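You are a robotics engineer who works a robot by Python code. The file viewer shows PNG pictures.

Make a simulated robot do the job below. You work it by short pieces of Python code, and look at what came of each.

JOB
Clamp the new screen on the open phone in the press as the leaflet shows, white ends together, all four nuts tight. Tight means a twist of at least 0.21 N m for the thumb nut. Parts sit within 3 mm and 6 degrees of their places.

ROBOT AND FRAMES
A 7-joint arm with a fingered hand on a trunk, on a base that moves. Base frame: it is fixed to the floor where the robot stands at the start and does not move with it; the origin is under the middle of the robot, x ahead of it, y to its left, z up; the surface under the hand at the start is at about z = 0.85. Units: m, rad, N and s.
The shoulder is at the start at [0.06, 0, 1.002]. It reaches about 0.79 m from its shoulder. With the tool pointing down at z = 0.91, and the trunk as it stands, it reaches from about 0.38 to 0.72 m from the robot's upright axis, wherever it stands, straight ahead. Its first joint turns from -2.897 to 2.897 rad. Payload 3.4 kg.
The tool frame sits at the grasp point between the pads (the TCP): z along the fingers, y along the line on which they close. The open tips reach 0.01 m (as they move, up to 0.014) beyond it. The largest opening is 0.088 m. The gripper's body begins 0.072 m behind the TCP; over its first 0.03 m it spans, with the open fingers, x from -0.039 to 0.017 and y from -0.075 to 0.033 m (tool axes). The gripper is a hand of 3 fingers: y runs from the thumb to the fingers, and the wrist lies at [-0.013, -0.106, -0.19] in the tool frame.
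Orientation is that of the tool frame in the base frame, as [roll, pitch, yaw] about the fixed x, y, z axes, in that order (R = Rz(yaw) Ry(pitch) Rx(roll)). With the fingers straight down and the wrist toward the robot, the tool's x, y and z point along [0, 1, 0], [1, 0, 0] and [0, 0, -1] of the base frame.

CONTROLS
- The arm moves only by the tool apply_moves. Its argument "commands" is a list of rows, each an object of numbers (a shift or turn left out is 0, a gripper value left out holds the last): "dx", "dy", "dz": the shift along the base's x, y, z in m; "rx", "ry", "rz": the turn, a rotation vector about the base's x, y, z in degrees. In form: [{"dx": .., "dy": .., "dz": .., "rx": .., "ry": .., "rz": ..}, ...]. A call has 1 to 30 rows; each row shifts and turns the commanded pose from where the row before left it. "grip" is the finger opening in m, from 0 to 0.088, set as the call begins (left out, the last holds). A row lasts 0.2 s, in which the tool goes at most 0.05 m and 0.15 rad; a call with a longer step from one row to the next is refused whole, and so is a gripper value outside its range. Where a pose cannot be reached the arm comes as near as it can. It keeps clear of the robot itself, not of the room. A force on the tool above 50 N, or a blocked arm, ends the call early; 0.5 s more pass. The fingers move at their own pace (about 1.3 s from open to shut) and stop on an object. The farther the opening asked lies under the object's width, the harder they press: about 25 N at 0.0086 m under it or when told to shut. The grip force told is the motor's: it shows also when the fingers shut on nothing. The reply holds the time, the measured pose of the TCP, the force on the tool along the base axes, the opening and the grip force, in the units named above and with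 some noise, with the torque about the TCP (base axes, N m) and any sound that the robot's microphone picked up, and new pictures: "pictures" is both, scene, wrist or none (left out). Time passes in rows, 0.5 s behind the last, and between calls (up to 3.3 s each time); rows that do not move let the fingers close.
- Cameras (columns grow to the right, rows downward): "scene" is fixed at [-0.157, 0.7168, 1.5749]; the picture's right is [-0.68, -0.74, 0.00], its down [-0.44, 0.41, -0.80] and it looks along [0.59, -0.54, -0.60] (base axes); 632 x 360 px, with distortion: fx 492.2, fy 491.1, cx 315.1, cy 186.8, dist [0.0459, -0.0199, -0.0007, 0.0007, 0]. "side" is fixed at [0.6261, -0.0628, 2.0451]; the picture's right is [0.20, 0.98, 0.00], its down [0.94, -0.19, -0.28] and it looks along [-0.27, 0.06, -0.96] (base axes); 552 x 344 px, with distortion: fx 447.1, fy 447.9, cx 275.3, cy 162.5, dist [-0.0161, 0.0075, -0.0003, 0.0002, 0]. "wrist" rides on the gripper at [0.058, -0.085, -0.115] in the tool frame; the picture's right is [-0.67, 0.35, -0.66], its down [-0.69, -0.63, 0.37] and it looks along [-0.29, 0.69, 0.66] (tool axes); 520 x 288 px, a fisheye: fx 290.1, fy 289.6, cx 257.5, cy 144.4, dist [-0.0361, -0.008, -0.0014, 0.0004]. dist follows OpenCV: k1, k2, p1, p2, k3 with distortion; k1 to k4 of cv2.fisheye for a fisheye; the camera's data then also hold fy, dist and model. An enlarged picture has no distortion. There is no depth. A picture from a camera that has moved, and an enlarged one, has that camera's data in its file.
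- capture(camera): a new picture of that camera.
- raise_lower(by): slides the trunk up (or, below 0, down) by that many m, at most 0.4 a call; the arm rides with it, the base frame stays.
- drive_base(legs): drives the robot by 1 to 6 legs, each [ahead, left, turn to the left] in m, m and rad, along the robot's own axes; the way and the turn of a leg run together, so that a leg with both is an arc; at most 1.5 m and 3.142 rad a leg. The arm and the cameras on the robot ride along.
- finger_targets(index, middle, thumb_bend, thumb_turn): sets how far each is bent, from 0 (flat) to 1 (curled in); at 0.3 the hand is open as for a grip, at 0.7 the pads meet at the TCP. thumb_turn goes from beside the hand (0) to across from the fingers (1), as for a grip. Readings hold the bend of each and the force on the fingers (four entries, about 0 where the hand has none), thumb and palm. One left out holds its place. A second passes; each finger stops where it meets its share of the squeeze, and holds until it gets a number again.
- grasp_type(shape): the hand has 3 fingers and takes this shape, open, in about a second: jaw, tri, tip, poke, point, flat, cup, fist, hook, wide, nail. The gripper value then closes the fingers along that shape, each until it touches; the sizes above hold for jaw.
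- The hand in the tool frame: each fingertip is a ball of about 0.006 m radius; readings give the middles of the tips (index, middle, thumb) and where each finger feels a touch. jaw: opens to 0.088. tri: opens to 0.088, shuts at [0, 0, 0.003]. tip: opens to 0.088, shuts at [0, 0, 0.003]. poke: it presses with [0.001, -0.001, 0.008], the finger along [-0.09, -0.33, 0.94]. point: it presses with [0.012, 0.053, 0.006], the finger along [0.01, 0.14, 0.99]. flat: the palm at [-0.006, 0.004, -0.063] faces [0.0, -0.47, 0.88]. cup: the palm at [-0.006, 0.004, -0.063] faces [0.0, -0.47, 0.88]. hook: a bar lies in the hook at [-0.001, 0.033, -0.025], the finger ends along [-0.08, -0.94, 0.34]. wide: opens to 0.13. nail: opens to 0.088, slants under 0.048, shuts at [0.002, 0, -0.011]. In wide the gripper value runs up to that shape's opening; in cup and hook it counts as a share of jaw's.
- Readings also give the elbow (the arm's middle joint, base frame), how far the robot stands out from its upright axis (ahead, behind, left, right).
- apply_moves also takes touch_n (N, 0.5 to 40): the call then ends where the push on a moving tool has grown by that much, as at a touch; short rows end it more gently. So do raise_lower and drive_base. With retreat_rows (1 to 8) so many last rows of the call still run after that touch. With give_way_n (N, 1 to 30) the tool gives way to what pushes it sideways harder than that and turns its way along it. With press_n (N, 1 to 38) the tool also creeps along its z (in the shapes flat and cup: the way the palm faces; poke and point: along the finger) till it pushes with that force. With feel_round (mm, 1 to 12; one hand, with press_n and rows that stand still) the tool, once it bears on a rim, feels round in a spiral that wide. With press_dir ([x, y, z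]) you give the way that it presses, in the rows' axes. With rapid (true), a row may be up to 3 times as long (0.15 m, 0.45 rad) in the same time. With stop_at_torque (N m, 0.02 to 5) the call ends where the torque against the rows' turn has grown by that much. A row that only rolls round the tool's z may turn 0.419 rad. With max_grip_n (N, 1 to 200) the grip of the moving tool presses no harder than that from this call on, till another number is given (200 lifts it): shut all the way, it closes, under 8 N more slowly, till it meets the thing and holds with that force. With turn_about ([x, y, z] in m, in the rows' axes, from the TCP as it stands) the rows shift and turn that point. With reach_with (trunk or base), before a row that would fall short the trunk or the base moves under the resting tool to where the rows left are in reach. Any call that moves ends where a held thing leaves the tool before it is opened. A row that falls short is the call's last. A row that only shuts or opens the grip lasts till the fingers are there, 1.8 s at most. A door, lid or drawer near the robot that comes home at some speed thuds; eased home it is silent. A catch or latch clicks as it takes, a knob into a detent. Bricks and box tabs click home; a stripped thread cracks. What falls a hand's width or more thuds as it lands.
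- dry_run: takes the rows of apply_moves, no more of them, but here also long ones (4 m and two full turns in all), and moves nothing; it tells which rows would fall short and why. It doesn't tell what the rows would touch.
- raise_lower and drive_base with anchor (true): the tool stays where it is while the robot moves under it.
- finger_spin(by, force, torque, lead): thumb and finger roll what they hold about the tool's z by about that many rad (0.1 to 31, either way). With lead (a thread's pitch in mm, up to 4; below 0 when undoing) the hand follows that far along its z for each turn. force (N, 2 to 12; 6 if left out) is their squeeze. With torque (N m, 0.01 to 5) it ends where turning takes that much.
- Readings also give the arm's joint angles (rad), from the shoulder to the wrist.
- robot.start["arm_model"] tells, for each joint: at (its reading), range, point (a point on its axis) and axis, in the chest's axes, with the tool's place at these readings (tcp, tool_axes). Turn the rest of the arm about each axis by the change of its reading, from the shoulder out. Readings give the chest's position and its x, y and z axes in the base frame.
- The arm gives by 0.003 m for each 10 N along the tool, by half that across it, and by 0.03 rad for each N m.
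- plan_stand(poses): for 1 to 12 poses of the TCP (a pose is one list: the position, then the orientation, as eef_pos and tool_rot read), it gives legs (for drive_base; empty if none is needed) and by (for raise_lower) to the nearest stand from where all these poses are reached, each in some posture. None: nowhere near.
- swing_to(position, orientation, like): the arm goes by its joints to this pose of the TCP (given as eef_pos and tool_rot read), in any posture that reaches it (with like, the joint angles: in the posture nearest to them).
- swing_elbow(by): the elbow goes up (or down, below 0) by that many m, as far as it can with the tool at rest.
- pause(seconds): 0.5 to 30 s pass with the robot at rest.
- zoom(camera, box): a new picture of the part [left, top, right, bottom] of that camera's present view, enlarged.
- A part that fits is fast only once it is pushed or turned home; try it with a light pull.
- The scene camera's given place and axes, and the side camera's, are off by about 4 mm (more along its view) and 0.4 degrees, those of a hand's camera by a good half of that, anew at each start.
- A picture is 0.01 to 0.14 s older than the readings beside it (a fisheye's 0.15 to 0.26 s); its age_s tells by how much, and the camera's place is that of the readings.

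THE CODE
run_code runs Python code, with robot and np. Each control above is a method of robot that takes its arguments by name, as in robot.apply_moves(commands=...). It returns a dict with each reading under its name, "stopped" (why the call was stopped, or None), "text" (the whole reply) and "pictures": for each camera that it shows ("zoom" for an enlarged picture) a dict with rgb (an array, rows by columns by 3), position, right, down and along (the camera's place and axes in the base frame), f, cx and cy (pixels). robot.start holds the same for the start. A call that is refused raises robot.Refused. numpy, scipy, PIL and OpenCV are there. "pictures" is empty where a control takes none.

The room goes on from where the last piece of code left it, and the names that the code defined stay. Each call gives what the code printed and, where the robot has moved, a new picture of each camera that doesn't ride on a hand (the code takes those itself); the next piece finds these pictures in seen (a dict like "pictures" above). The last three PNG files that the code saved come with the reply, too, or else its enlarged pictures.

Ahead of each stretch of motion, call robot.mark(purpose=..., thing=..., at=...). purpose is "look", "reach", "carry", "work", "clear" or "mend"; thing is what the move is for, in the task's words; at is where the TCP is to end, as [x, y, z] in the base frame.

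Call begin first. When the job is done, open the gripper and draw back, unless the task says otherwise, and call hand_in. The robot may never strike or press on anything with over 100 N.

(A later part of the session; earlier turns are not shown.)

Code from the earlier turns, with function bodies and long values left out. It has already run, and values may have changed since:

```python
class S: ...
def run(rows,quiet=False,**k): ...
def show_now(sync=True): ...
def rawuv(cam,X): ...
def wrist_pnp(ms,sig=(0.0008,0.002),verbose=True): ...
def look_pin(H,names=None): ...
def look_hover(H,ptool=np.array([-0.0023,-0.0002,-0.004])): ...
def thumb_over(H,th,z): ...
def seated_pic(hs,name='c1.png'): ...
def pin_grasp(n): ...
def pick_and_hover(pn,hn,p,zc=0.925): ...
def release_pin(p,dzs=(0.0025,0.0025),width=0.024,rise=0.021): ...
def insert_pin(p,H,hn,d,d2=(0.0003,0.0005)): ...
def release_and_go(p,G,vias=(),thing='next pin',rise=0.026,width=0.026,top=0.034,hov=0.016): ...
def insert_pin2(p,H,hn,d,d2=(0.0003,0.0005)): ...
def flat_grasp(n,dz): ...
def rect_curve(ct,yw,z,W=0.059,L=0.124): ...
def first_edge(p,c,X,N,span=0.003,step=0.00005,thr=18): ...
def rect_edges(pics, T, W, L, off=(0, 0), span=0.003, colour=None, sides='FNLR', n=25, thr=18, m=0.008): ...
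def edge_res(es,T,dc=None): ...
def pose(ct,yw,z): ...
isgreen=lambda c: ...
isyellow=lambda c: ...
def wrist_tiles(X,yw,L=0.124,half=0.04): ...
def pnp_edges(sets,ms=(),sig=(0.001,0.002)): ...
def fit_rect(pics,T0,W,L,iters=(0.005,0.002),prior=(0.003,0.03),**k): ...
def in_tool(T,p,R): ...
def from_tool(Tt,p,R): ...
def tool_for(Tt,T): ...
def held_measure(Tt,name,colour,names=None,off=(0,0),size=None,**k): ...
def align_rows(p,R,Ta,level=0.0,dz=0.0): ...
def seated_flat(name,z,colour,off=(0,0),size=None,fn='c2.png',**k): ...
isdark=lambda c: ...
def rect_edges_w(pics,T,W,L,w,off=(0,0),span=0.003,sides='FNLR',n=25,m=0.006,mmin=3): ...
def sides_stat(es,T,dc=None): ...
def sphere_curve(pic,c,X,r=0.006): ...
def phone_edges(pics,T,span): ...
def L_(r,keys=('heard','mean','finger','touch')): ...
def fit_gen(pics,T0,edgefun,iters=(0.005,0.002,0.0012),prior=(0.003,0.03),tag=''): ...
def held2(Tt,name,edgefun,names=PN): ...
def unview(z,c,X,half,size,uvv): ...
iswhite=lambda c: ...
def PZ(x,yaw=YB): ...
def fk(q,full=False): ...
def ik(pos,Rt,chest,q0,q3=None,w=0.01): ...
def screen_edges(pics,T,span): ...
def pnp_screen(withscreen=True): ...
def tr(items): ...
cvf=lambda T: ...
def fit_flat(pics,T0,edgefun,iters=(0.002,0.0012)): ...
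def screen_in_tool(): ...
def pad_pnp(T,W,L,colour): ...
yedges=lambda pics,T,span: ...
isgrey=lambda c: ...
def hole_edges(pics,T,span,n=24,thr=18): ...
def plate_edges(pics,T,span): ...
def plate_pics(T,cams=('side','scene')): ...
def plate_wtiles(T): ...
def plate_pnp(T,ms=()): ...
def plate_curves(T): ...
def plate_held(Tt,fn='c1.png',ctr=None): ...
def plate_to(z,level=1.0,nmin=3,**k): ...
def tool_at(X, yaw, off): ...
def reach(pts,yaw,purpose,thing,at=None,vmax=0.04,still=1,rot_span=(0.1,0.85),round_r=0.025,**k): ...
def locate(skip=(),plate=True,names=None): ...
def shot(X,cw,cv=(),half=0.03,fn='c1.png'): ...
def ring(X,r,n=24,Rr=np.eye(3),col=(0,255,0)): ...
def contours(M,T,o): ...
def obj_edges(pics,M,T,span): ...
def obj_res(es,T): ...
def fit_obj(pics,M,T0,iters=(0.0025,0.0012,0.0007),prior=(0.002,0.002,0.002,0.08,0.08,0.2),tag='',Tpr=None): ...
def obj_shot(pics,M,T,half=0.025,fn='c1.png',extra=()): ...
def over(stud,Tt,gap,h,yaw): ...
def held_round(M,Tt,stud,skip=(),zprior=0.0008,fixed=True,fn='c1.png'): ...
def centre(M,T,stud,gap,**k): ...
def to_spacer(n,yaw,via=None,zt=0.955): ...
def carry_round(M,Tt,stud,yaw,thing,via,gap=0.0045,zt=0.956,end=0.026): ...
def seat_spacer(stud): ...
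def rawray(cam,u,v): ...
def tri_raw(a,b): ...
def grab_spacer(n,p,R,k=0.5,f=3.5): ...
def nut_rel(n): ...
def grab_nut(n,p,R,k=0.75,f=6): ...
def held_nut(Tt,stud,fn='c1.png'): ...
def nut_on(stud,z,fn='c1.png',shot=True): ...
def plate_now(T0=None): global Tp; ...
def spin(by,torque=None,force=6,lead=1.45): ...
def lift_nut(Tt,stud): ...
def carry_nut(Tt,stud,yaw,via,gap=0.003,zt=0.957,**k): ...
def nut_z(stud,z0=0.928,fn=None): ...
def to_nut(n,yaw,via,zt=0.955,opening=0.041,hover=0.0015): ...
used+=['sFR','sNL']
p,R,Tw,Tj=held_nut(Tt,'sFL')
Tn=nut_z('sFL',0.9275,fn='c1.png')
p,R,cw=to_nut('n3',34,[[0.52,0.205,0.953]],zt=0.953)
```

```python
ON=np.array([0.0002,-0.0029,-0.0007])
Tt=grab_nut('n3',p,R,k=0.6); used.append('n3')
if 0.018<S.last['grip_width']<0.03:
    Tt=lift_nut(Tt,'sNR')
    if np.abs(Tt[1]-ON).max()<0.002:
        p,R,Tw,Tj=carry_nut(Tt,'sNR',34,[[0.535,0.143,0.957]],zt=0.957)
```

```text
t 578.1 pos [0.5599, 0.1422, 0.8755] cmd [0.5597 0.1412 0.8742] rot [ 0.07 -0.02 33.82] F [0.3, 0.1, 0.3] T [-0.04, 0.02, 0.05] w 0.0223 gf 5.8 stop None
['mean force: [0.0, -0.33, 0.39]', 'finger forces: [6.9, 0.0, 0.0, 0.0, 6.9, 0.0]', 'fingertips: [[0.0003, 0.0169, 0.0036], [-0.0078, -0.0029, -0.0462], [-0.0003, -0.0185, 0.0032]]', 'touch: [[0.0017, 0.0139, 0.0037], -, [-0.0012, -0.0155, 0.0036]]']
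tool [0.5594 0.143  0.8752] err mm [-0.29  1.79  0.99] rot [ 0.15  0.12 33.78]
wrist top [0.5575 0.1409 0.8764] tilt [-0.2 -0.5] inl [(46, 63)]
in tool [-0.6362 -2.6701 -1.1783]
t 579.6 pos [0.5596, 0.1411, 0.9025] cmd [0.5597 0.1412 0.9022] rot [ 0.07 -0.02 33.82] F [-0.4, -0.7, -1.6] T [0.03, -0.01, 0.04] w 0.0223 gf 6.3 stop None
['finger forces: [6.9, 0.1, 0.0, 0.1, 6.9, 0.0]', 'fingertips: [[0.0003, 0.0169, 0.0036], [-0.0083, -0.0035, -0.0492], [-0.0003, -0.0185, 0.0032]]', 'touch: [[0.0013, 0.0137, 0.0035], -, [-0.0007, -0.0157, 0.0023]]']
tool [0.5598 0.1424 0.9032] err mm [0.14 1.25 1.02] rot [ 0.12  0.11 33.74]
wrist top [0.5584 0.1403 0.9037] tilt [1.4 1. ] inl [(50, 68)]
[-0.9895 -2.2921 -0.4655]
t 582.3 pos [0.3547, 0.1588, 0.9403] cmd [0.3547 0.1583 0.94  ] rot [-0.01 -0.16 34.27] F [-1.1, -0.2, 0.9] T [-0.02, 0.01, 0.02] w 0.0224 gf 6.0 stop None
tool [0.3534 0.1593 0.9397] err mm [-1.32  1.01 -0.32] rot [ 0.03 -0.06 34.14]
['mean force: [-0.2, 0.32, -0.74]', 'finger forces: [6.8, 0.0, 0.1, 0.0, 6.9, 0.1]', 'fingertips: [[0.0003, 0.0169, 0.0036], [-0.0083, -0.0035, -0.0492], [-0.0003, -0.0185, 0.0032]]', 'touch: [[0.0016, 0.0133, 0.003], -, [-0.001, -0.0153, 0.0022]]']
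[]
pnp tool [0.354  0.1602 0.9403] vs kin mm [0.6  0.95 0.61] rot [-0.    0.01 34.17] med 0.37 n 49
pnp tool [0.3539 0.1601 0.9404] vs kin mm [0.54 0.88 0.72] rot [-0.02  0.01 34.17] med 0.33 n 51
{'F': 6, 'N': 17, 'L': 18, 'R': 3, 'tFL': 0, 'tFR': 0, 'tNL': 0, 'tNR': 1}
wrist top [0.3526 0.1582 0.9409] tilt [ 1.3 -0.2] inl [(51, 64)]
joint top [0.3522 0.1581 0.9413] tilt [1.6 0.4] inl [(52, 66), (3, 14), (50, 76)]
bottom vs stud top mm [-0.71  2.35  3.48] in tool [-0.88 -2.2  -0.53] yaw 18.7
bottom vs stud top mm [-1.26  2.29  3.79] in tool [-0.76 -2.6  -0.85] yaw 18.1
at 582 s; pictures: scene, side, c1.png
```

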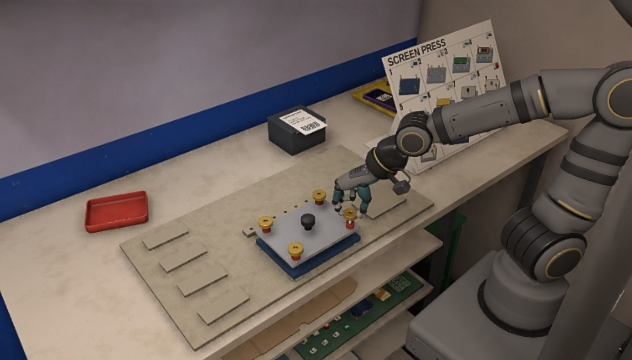

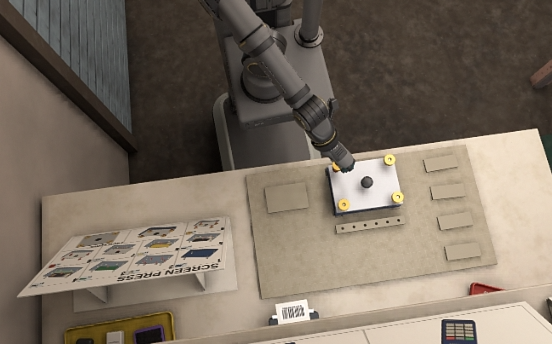

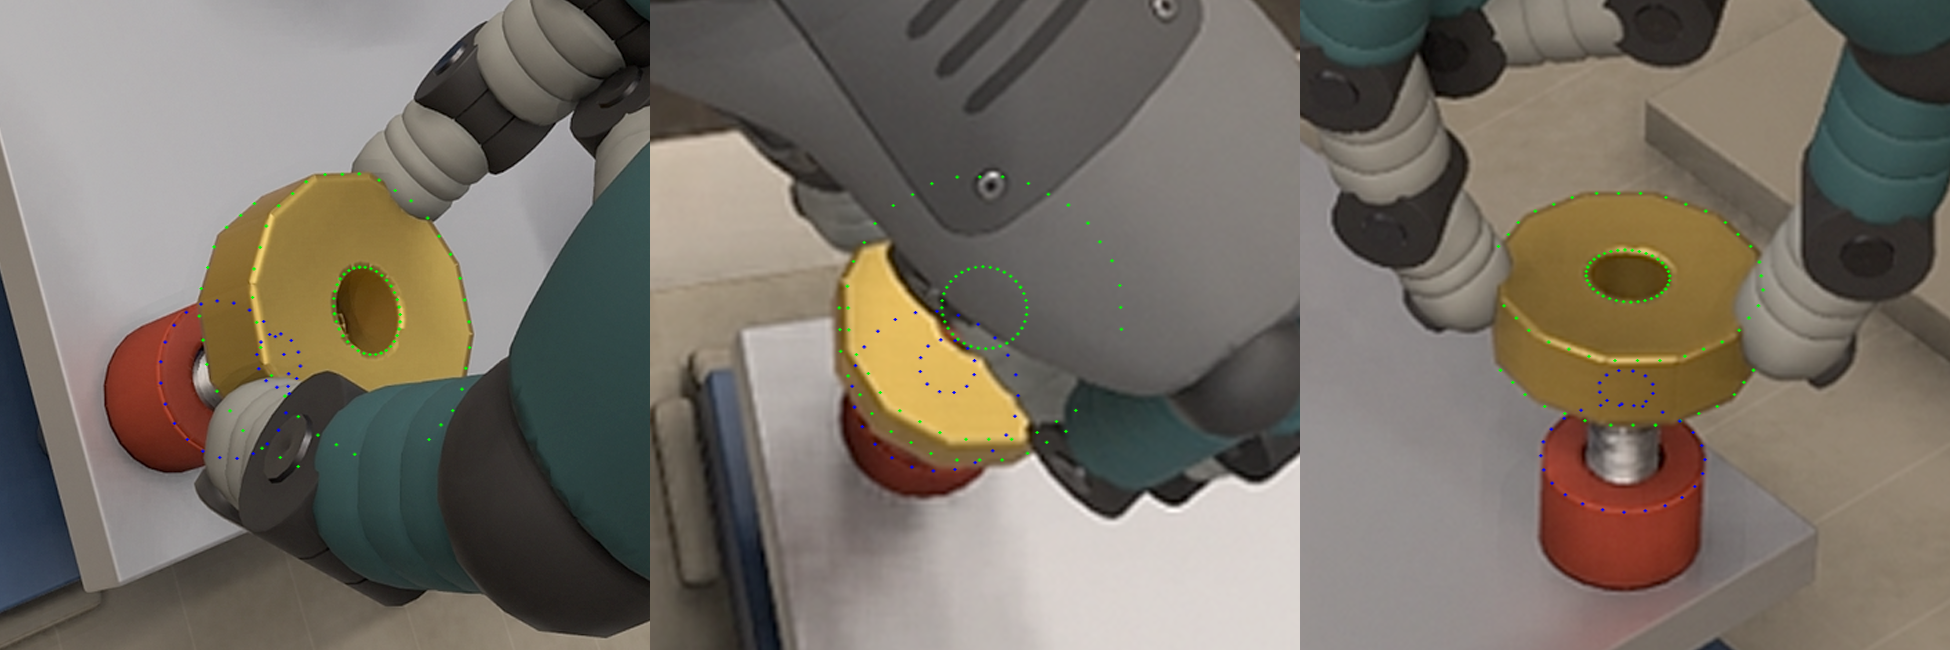

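```python
Tt=in_tool(Tj,p,R)
run([dict(dx=0.0004,dy=-0.00085,dz=-0.0012)]*2+[dict(dx=0)]); show_now(False)
p,R,Tw,Tj=held_nut(Tt,'sNR')
```

```text
t 583.2 pos [0.3537, 0.1582, 0.9383] cmd [0.3555 0.1566 0.9376] rot [-0.1  -0.07 34.39] F [-0.6, 0.7, -0.5] T [0.01, 0.0, 0.0] w 0.0224 gf 6.7 stop None
tool [0.3543 0.1567 0.9388] err mm [-1.17  0.18  1.24] rot [ 0.04 -0.04 34.27]
[]
pnp tool [0.355  0.1588 0.938 ] vs kin mm [ 0.68  2.05 -0.87] rot [ 0.03  0.07 34.34] med 0.24 n 50
pnp tool [0.355  0.1587 0.938 ] vs kin mm [ 0.69  2.   -0.89] rot [ 0.08  0.1  34.36] med 0.24 n 50
{'F': 7, 'N': 18, 'L': 16, 'R': 3, 'tFL': 0, 'tFR': 0, 'tNL': 0, 'tNR': 0}
wrist top [0.3536 0.1568 0.9386] tilt [ 1.4 -0.1] inl [(52, 65)]
joint top [0.3534 0.1567 0.9389] tilt [1.1 0.9] inl [(49, 67), (13, 24), (52, 75)]
bottom vs stud top mm [0.28 0.96 1.13] in tool [-0.82 -2.27 -0.63] yaw 18.9
bottom vs stud top mm [-0.13  0.79  1.43] in tool [-0.81 -2.47 -0.93] yaw 19.1
at 583 s; pictures: scene, side, c1.png
```

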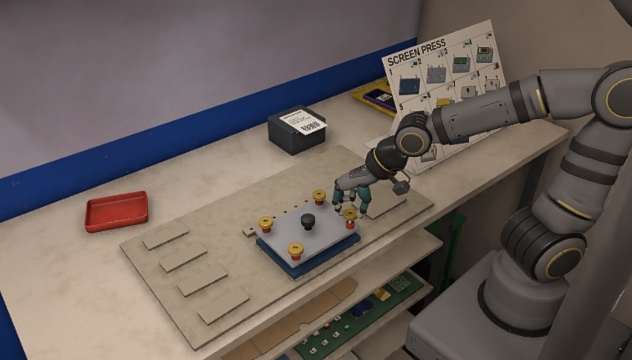

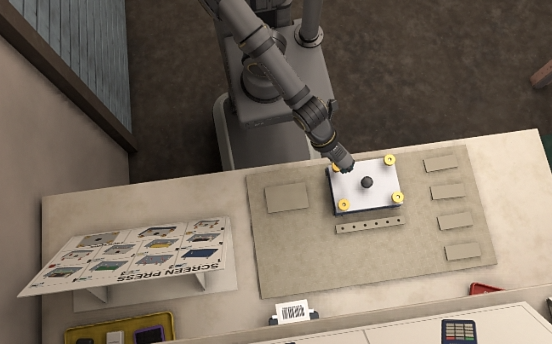

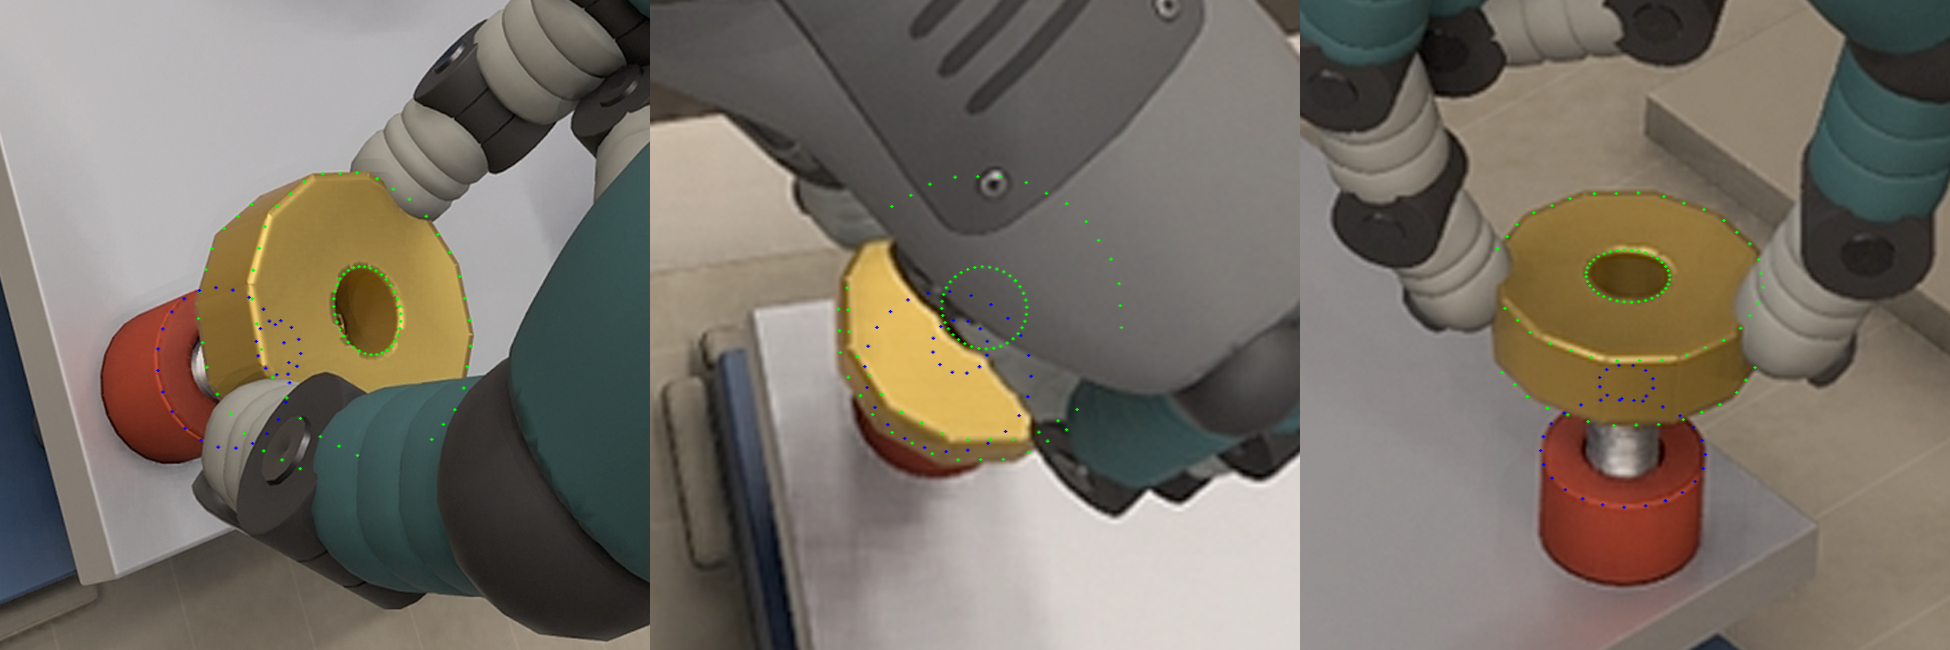

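```python
Tt=in_tool(Tj,p,R)
run([dict(dy=-0.0006,dz=-0.001)]+[dict(dz=-0.0015)]*3+[dict(dz=-0.001)]*2+[dict(dx=0)]*2,touch_n=2.5); L_(S.last); show_now()
Tn=nut_z('sNR',0.9325,fn='c1.png')
if 0.9315<Tn[1][2]<0.9331:
    robot.mark(purpose='work',thing='thumb nut',at=[0.355,0.158,0.9262])
    spin(17.0,0.08)
    Tn=nut_z('sNR',0.9282,fn='c1.png'); plate_now()
```

```text
t 585.0 pos [0.3548, 0.1559, 0.9321] cmd [0.3555 0.156  0.9301] rot [-0.1  -0.07 34.39] F [-0.4, 1.2, -1.5] T [-0.03, 0.0, 0.02] w 0.0226 gf 5.9 stop stopped in row 7: the force on the tool changed by as much as was asked; the commanded pose now lies on the row's line, as far along as the tool got
['finger forces: [6.5, 0.1, 0.0, 0.0, 6.7, 0.0]', 'fingertips: [[0.0003, 0.0169, 0.0036], [-0.0083, -0.0035, -0.0492], [-0.0003, -0.0185, 0.0032]]', 'touch: [[0.0009, 0.0134, 0.0031], -, [0.0006, -0.0153, 0.0041]]']
tool [0.3563 0.1556 0.9324] err mm [ 0.78 -0.36  2.28] rot [ 0.02 -0.12 34.19]
sNR scene z 0.93244 xy [0.15 0.05] yaw 19.6 n 50
sNR side z 0.93244 xy [0.37 0.07] yaw 19.8 n 15
['time_s: 638.8', 'eef_pos: [0.3546, 0.1561, 0.929]', 'wrist_force: [0.3, -0.3, 0.9]', 'wrist_torque: [-0.03, -0.02, -0.05]', 'grip_width: 0.0265', 'grasp_force: 0.0', 'finger forces: [0.0, 0.1, 0.0, 0.0, 0.1, 0.0]', 'fingertips: [[0.0083, 0.0203, 0.0042], [-0.0073, -0.0034, -0.0419], [-0.0073, -0.021, 0.003]]', 'joint angles: [1.977, 0.387, 2.313, 2.4, -0.248, 0.391, -0.119]', 'fingers rolled: 17.0', 'strokes: 27'] None
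tool [0.3549 0.1563 0.929 ] err mm [-1.41  0.67 -3.41] rot [-0.08 -0.08 34.25]
sNR scene z 0.92826 xy [0.14 0.04] yaw 7.2 n 57
sNR side z 0.92826 xy [0.25 0.26] yaw 5.8 n 14
plate fit [0.4085 0.2228 0.9015] rpy [-0.07 -0.04 -3.61] {'F': (65, 90), 'N': (65, 67), 'L': (69, 75), 'R': (41, 44)}
plate top at studs {'tFL': np.float64(0.9015), 'tFR': np.float64(0.9016), 'tNL': np.float64(0.9014), 'tNR': np.float64(0.9016)}
at 639 s; pictures: scene, side, c1.png
```

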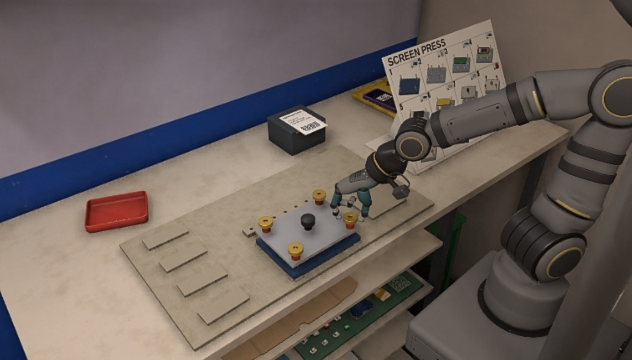

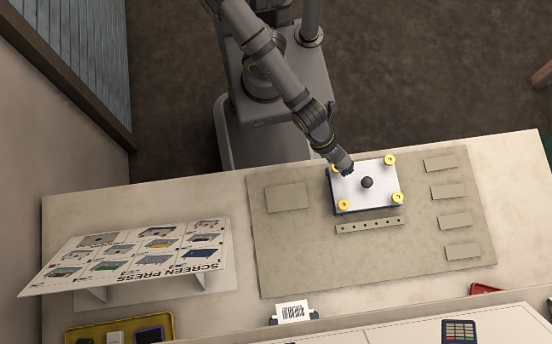

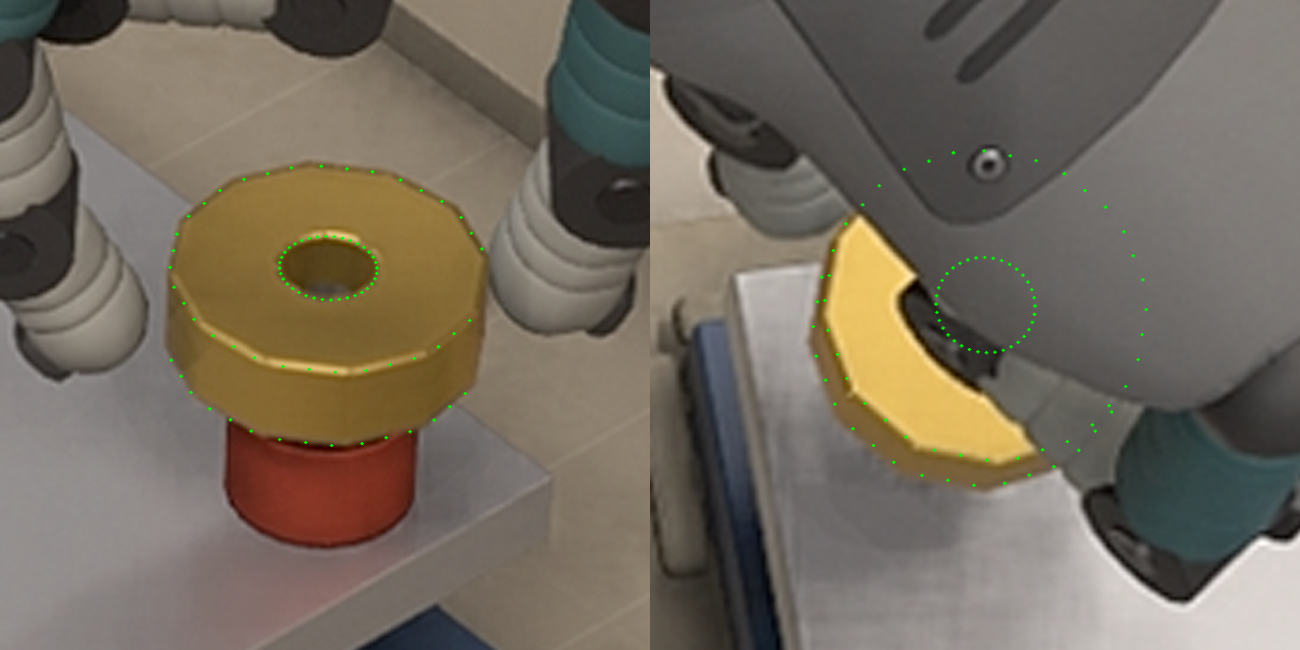

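```python
run([dict(dz=-0.0016)])
spin(6.0,0.08)
Tn=nut_z('sNR',0.9272,fn='c1.png'); plate_now()
```

```text
t 639.7 pos [0.3568, 0.1561, 0.9266] cmd [0.3549 0.1563 0.9274] rot [-0.1  -0.07 34.33] F [-0.4, 0.6, -0.2] T [-0.04, -0.04, -0.01] w 0.0309 gf 0.1 stop None
['time_s: 656.6', 'eef_pos: [0.3547, 0.1571, 0.9261]', 'wrist_force: [-0.8, -0.2, 0.9]', 'mean force: [-1.11, -0.12, -0.13]', 'wrist_torque: [-0.02, 0.0, -0.03]', 'grip_width: 0.0288', 'grasp_force: 0.0', 'finger forces: [0.0, 0.0, 0.0, 0.1, 0.0, 0.1]', 'fingertips: [[0.0001, 0.0215, 0.0041], [-0.0079, -0.002, -0.0439], [0.0012, -0.0235, 0.0033]]', 'joint angles: [1.97, 0.382, 2.302, 2.405, -0.246, 0.38, -0.122]', 'fingers rolled: 4.643', 'strokes: 7', 'stopped: the twist at the wrist rose to the torque asked for'] the twist at the wrist rose to the torque asked for
tool [0.3554 0.1556 0.9254] err mm [ 0.5  -0.61 -1.98] rot [ 0.    0.   34.28]
sNR scene z 0.92718 xy [0.14 0.04] yaw 2.6 n 61
sNR side z 0.92718 xy [0.17 0.22] yaw 2.1 n 12
plate fit [0.4084 0.2227 0.9014] rpy [-0.04 -0.1  -3.62] {'F': (59, 90), 'N': (63, 66), 'L': (72, 75), 'R': (35, 44)}
plate top at studs {'tFL': np.float64(0.9014), 'tFR': np.float64(0.9015), 'tNL': np.float64(0.9013), 'tNR': np.float64(0.9014)}
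at 657 s; pictures: scene, side, c1.png
```

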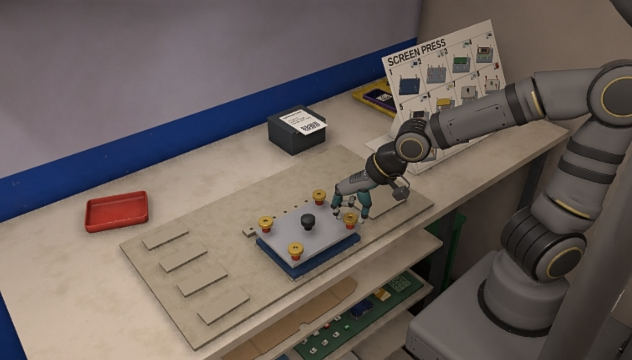

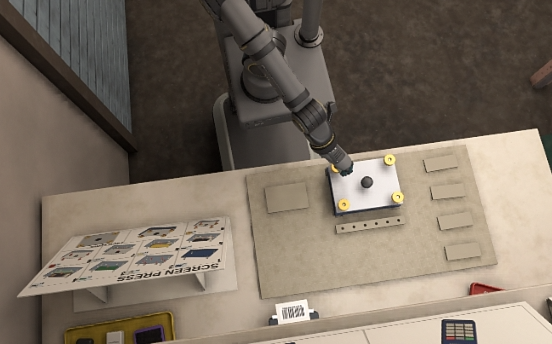

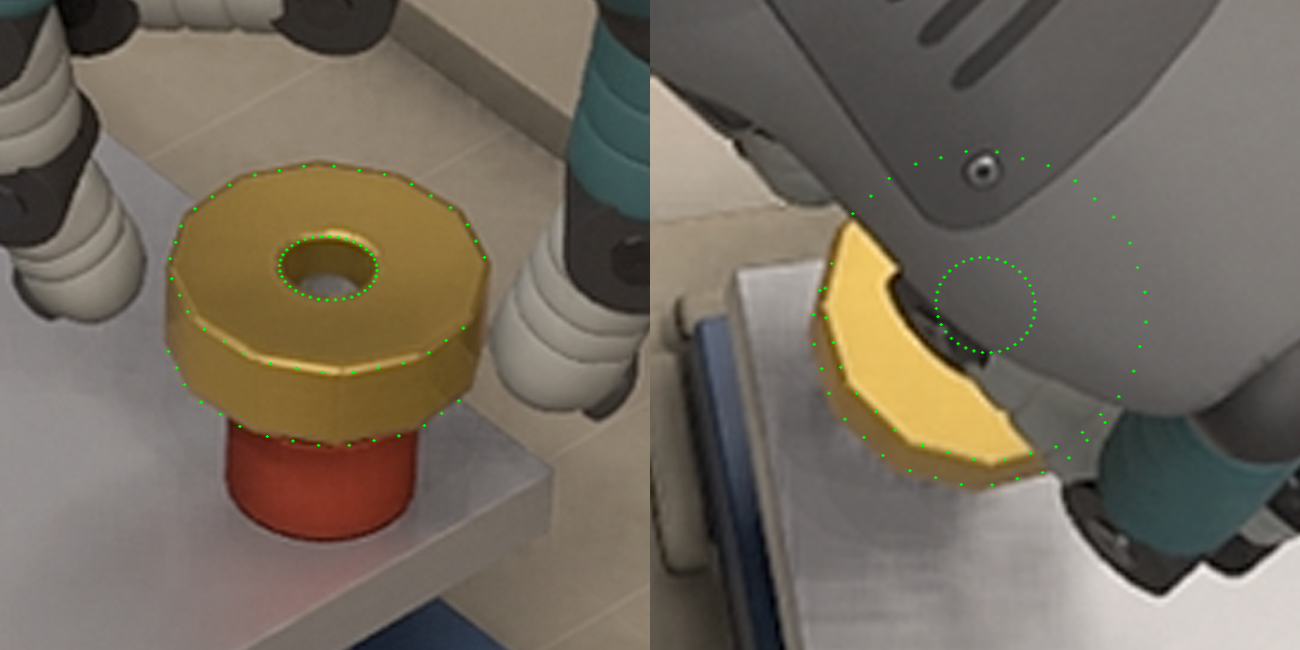

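```python
r=robot.capture(camera='wrist'); print(r['text'][:600]); print(r.keys())
print(robot.dry_run(commands=[dict(rz=-5.0)]*14)['text'])
p,R,Tn=nut_on('sNR',0.9272)
```

```text
taken
dict_keys(['stopped', 'text', 'taken', 'pictures'])
every row is in reach
fingertips at the last pose, as now bent (base frame): [[0.373, 0.144, 0.922], [0.349, 0.152, 0.97], [0.337, 0.171, 0.923]]
[]
pnp tool [0.3554 0.1572 0.9254] vs kin mm [-0.01  1.53  0.05] rot [-0.03  0.05 34.32] med 0.28 n 46
pnp tool [0.3553 0.1572 0.9255] vs kin mm [-0.12  1.58  0.16] rot [-0.07  0.05 34.29] med 0.3 n 49
{'F': 6, 'N': 17, 'L': 18, 'R': 0, 'tFL': 0, 'tFR': 0, 'tNL': 0, 'tNR': 2}
sNR nut top z 0.92726 xy [0.16 0.11] tilt [-0.  -0.8] yaw 2.8 in tool [ 0.18 -1.98 -1.71] n 115
at 657 s; pictures: scene, side, c1.png
```

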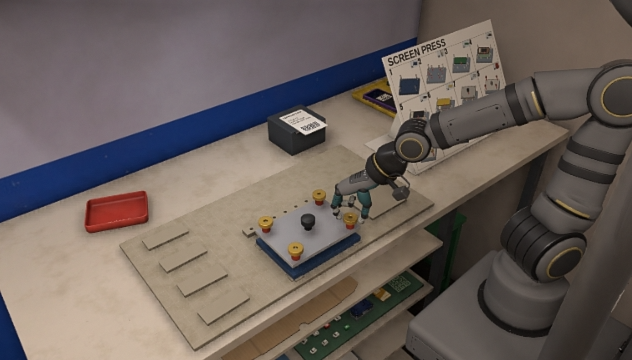

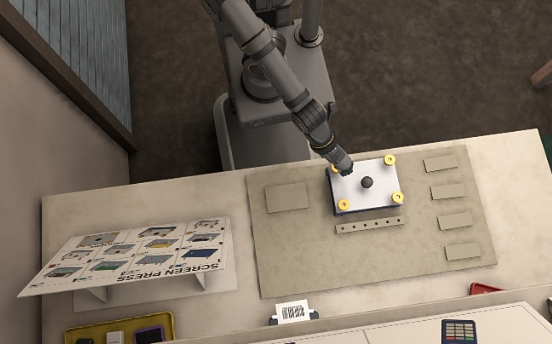

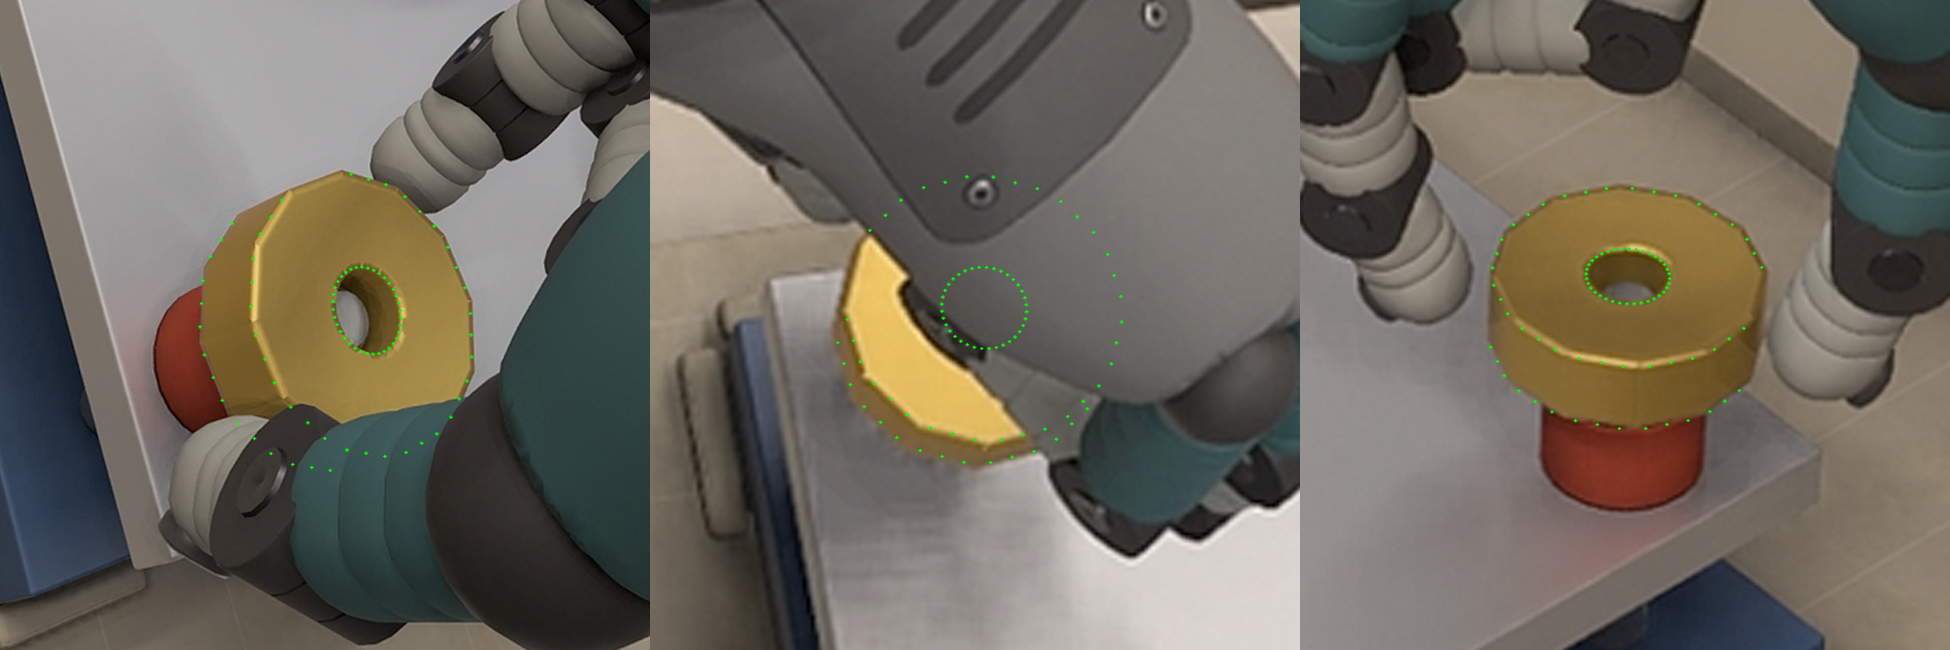

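```python
robot.mark(purpose='work',thing='thumb nut',at=[0.355,0.156,0.9255])
run([dict(dx=0)]*4,grip=0.0,max_grip_n=16); L_(S.last)
def twist(deg,n,stop=0.28):
    r=run([dict(rz=-deg)]*n,stop_at_torque=stop); L_(r); print(r['joint angles'])
    return r
twist(2.0,6)
show_now(S.last['stopped'] is not None)
p,R,Tn=nut_on('sNR',0.9272)
```

```text
t 658.4 pos [0.3545, 0.1569, 0.9257] cmd [0.3554 0.1556 0.9254] rot [-0.12 -0.   34.45] F [0.3, -1.8, -0.3] T [-0.03, 0.01, -0.01] w 0.0206 gf 16.4 stop None
['mean force: [-0.39, -0.35, 0.03]', 'finger forces: [15.5, 0.0, 0.0, 0.1, 16.4, 0.0]', 'fingertips: [[-0.0012, 0.0157, 0.0035], [-0.0072, -0.0028, -0.048], [0.0009, -0.0178, 0.0036]]', 'touch: [[0.0007, 0.0132, 0.003], -, [-0.0007, -0.0145, 0.0033]]']
t 660.0 pos [0.3545, 0.157, 0.9258] cmd [0.3554 0.1556 0.9254] rot [-0.14 -0.18 22.76] F [0.3, -0.3, 0.6] T [0.0, -0.02, 0.1] w 0.0208 gf 16.3 stop None
['finger forces: [16.3, 0.0, 0.1, 0.1, 16.3, 0.0]', 'fingertips: [[0.0005, 0.0171, 0.0038], [-0.0073, -0.0016, -0.0491], [-0.0014, -0.0178, 0.0035]]', 'touch: [[0.0001, 0.0145, 0.0025], -, [0.0007, -0.0138, 0.0026]]']
[2.142, 0.342, 2.525, 2.435, -0.473, 0.37, 0.335]
tool [0.3544 0.1571 0.9253] err mm [-0.93  1.4  -0.1 ] rot [-0.17 -0.1  22.65]
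[]
pnp tool [0.3546 0.1576 0.926 ] vs kin mm [0.15 0.6  0.68] rot [-0.59  0.05 23.14] med 0.5 n 69
pnp tool [0.3549 0.1574 0.9254] vs kin mm [0.43 0.34 0.11] rot [-0.37 -0.04 23.21] med 0.33 n 60
{'F': 10, 'N': 18, 'L': 17, 'R': 4, 'tFL': 0, 'tFR': 1, 'tNL': 0, 'tNR': 4}
sNR nut top z 0.92754 xy [-0.09  0.41] tilt [ 0.  -0.8] yaw 27.5 in tool [-0.14 -1.81 -2.13] n 93
at 660 s; pictures: scene, side, c1.png
```

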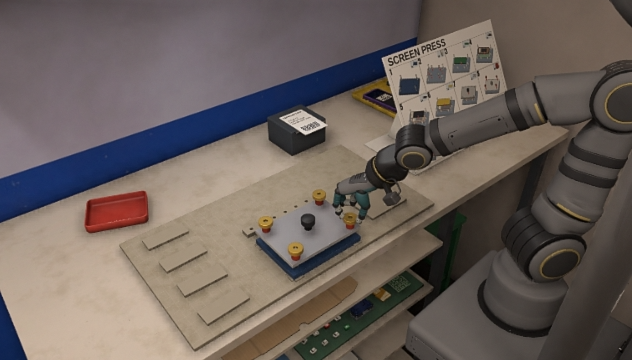

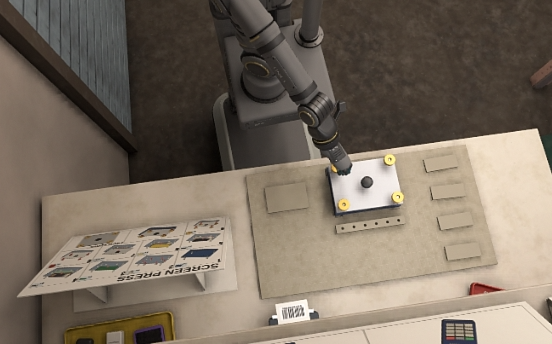

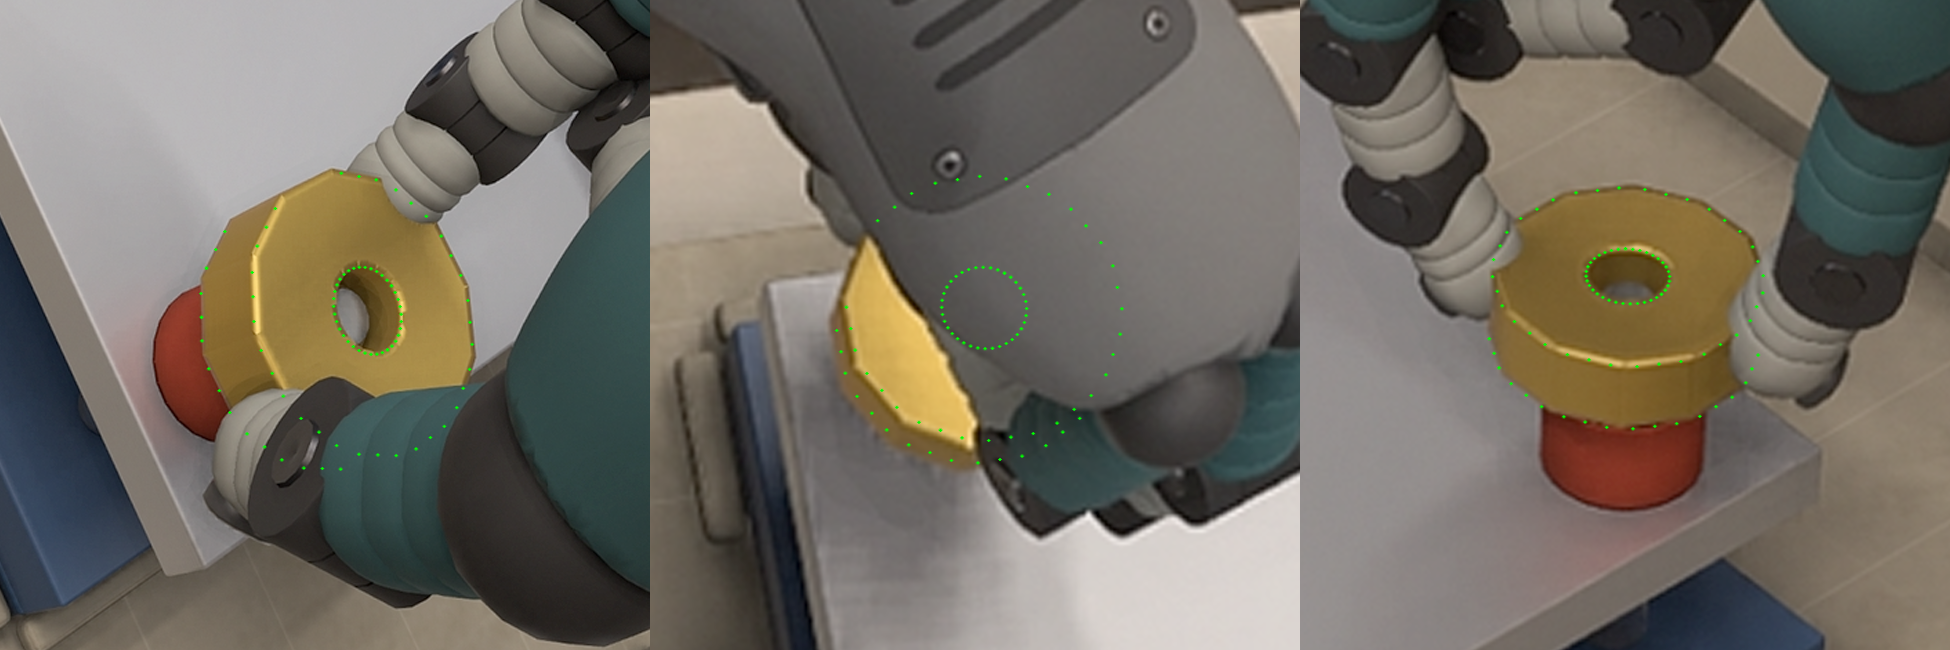

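```python
print(robot.dry_run(commands=[dict(rz=-2.0)]*20)['text'])
twist(2.0,10,stop=0.18)
show_now(S.last['stopped'] is not None)
p,R,Tn=nut_on('sNR',0.9272)
```

```text
every row is in reach
fingertips at the last pose, as now bent (base frame): [[0.372, 0.153, 0.923], [0.351, 0.151, 0.975], [0.338, 0.162, 0.923]]
t 662.4 pos [0.3547, 0.1569, 0.9259] cmd [0.3554 0.1556 0.9254] rot [-0.29  0.03  2.82] F [-0.7, -3.5, 0.1] T [-0.02, 0.01, 0.09] w 0.0207 gf 16.0 stop None
['finger forces: [15.6, 0.1, 0.0, 0.1, 17.2, 0.0]', 'fingertips: [[0.0005, 0.0171, 0.0038], [-0.0073, -0.0016, -0.0491], [0.0005, -0.0185, 0.0033]]', 'touch: [[-0.0001, 0.0141, 0.0037], -, [0.001, -0.0138, 0.0032]]']
[2.047, 0.316, 2.578, 2.424, -0.913, 0.564, 1.143]
tool [0.3551 0.1562 0.9253] err mm [-0.28  0.51 -0.1 ] rot [-0.26 -0.1   2.63]
[]
pnp tool [0.3557 0.1569 0.9241] vs kin mm [ 0.55  0.71 -1.15] rot [-0.4  -0.37  3.36] med 0.39 n 56
pnp tool [0.3555 0.1567 0.9245] vs kin mm [ 0.38  0.55 -0.79] rot [-0.43 -0.28  3.35] med 0.32 n 54
{'F': 12, 'N': 17, 'L': 8, 'R': 5, 'tFL': 0, 'tFR': 0, 'tNL': 0, 'tNR': 6}
sNR nut top z 0.92904 xy [-1.5   1.76] tilt [-0.4  0.5] yaw 3.6 in tool [ 1.37 -3.53 -4.57] n 78
at 662 s; pictures: scene, side, c1.png
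```

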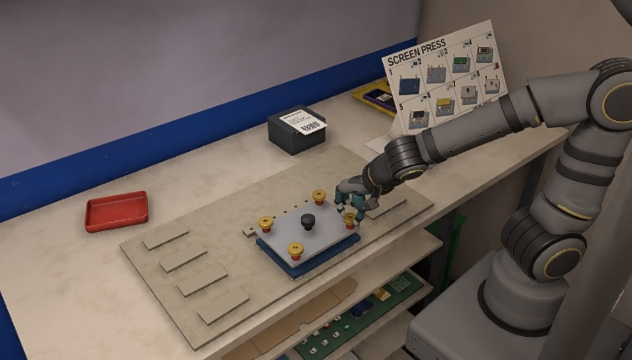

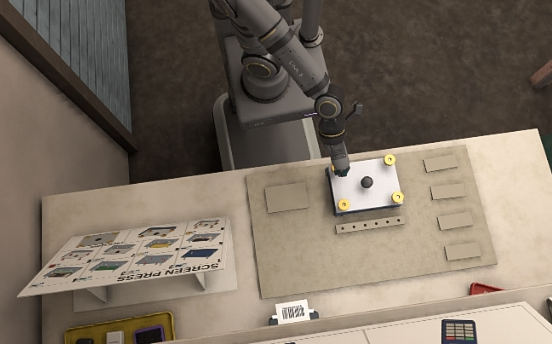

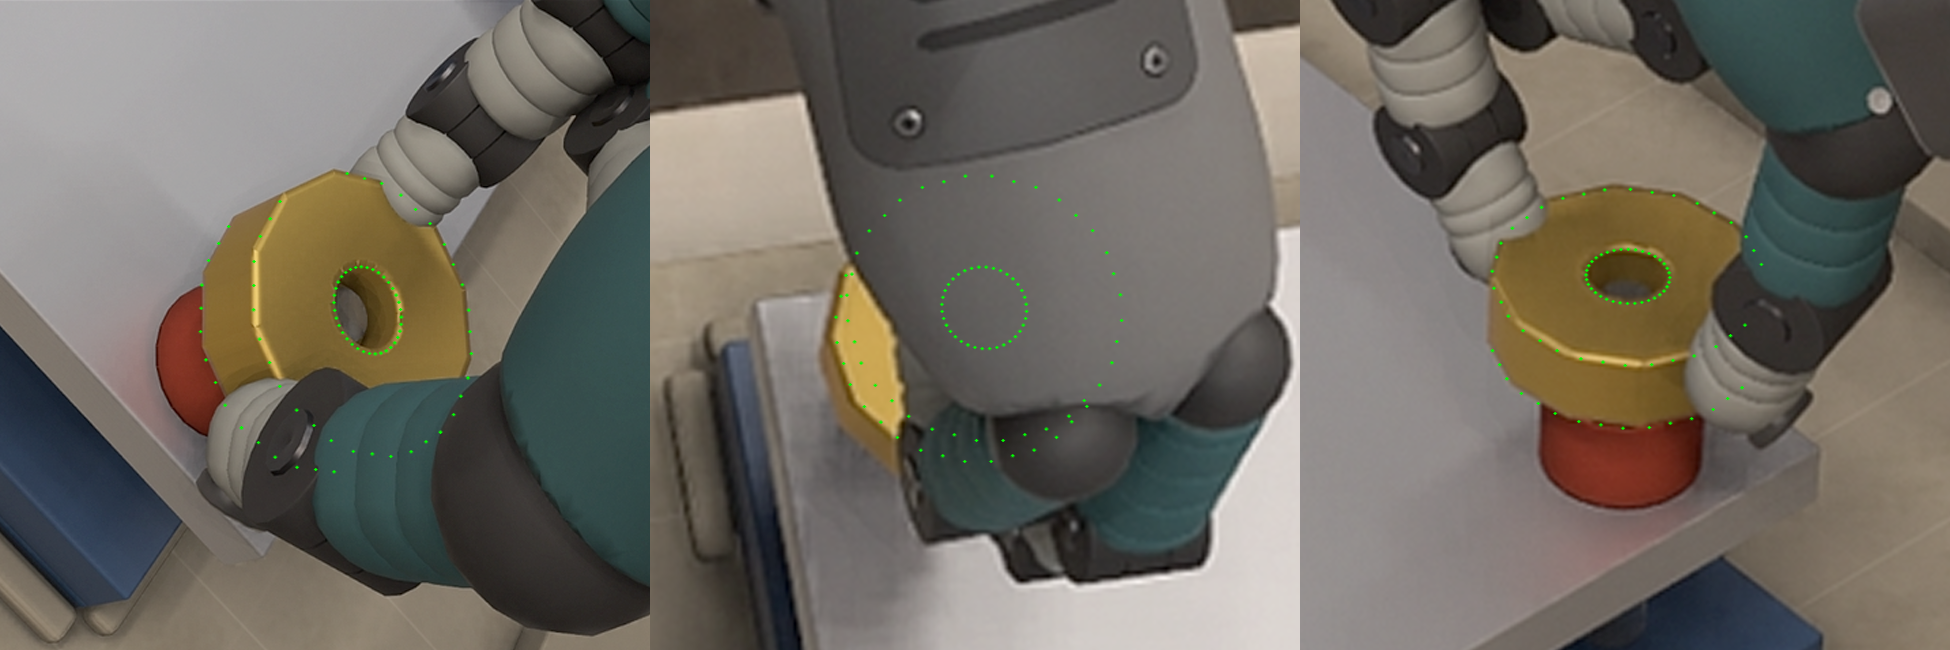

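```python
plate_now()
for i in range(3):
    r=twist(3.0,4,stop=0.17)
    if r['stopped'] or r['wrist_torque'][2]>0.25: break
show_now(S.last['stopped'] is not None)
plate_now()
p,R,Tn=nut_on('sNR',0.9272)
```

```text
plate fit [0.4084 0.2228 0.9013] rpy [ 0.03 -0.02 -3.64] {'F': (70, 88), 'N': (70, 72), 'L': (70, 75), 'R': (40, 48)}
plate top at studs {'tFL': np.float64(0.9014), 'tFR': np.float64(0.9013), 'tNL': np.float64(0.9014), 'tNR': np.float64(0.9013)}
t 663.6 pos [0.3546, 0.1569, 0.9259] cmd [0.3554 0.1556 0.9254] rot [-0.52 -0.05 -9.21] F [-1.5, -3.9, -0.8] T [0.0, 0.02, 0.09] w 0.0208 gf 15.8 stop None
['finger forces: [16.3, 0.1, 0.1, 0.1, 17.3, 0.0]', 'fingertips: [[0.0005, 0.0171, 0.0038], [-0.0073, -0.0016, -0.0491], [0.0007, -0.0178, 0.0033]]', 'touch: [[0.0006, 0.0144, 0.0034], -, [0.0012, -0.014, 0.0034]]']
[1.939, 0.274, 2.546, 2.389, -0.981, 0.717, 1.431]
t 664.8 pos [0.3543, 0.1567, 0.9256] cmd [0.3554 0.1556 0.9254] rot [ -0.11   0.05 -21.42] F [-2.5, -3.3, -0.1] T [-0.02, -0.01, 0.17] w 0.021 gf 16.0 stop None
['finger forces: [17.1, 0.0, 0.1, 0.0, 17.4, 0.0]', 'fingertips: [[0.0005, 0.0171, 0.0038], [-0.0073, -0.0016, -0.0491], [0.0016, -0.0167, 0.0027]]', 'touch: [[-0.0005, 0.0153, 0.003], -, [0.0025, -0.0143, 0.0033]]']
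[1.799, 0.216, 2.464, 2.335, -0.97, 0.86, 1.644]
t 666.0 pos [0.3544, 0.1568, 0.9258] cmd [0.3554 0.1556 0.9254] rot [ -0.07   0.18 -33.22] F [-2.0, -3.7, -0.4] T [-0.02, 0.01, 0.14] w 0.021 gf 16.0 stop None
['finger forces: [16.6, 0.0, 0.0, 0.1, 17.3, 0.0]', 'fingertips: [[0.0005, 0.0171, 0.0038], [-0.0073, -0.0016, -0.0491], [0.0016, -0.0167, 0.0027]]', 'touch: [[-0.0004, 0.0151, 0.0032], -, [0.0018, -0.0137, 0.0026]]']
[1.621, 0.143, 2.318, 2.262, -0.906, 0.986, 1.799]
tool [0.3544 0.1564 0.9255] err mm [-1.    0.71  0.09] rot [ -0.08   0.21 -33.37]
plate fit [0.4086 0.2228 0.9014] rpy [ 0.09 -0.29 -3.62] {'F': (59, 84), 'N': (75, 75), 'L': (66, 75), 'R': (49, 49)}
plate top at studs {'tFL': np.float64(0.9017), 'tFR': np.float64(0.9015), 'tNL': np.float64(0.9012), 'tNR': np.float64(0.901)}
[]
pnp tool [0.354  0.1514 0.9219] vs kin mm [-0.39 -4.98 -3.6 ] rot [  3.1   -0.14 -31.63] med 1.82 n 69
pnp tool [0.3541 0.1517 0.9207] vs kin mm [-0.31 -4.65 -4.76] rot [  3.17  -0.72 -31.65] med 1.2 n 62
{'F': 7, 'N': 12, 'L': 15, 'R': 8, 'tFL': 8, 'tFR': 3, 'tNL': 0, 'tNR': 3}
sNR nut top z 0.9217 xy [ 0.51 -4.16] tilt [ 1.7 -2.6] yaw 30.0 in tool [ 0.19 -0.32 -0.97] n 51
at 666 s; pictures: scene, side, c1.png
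```

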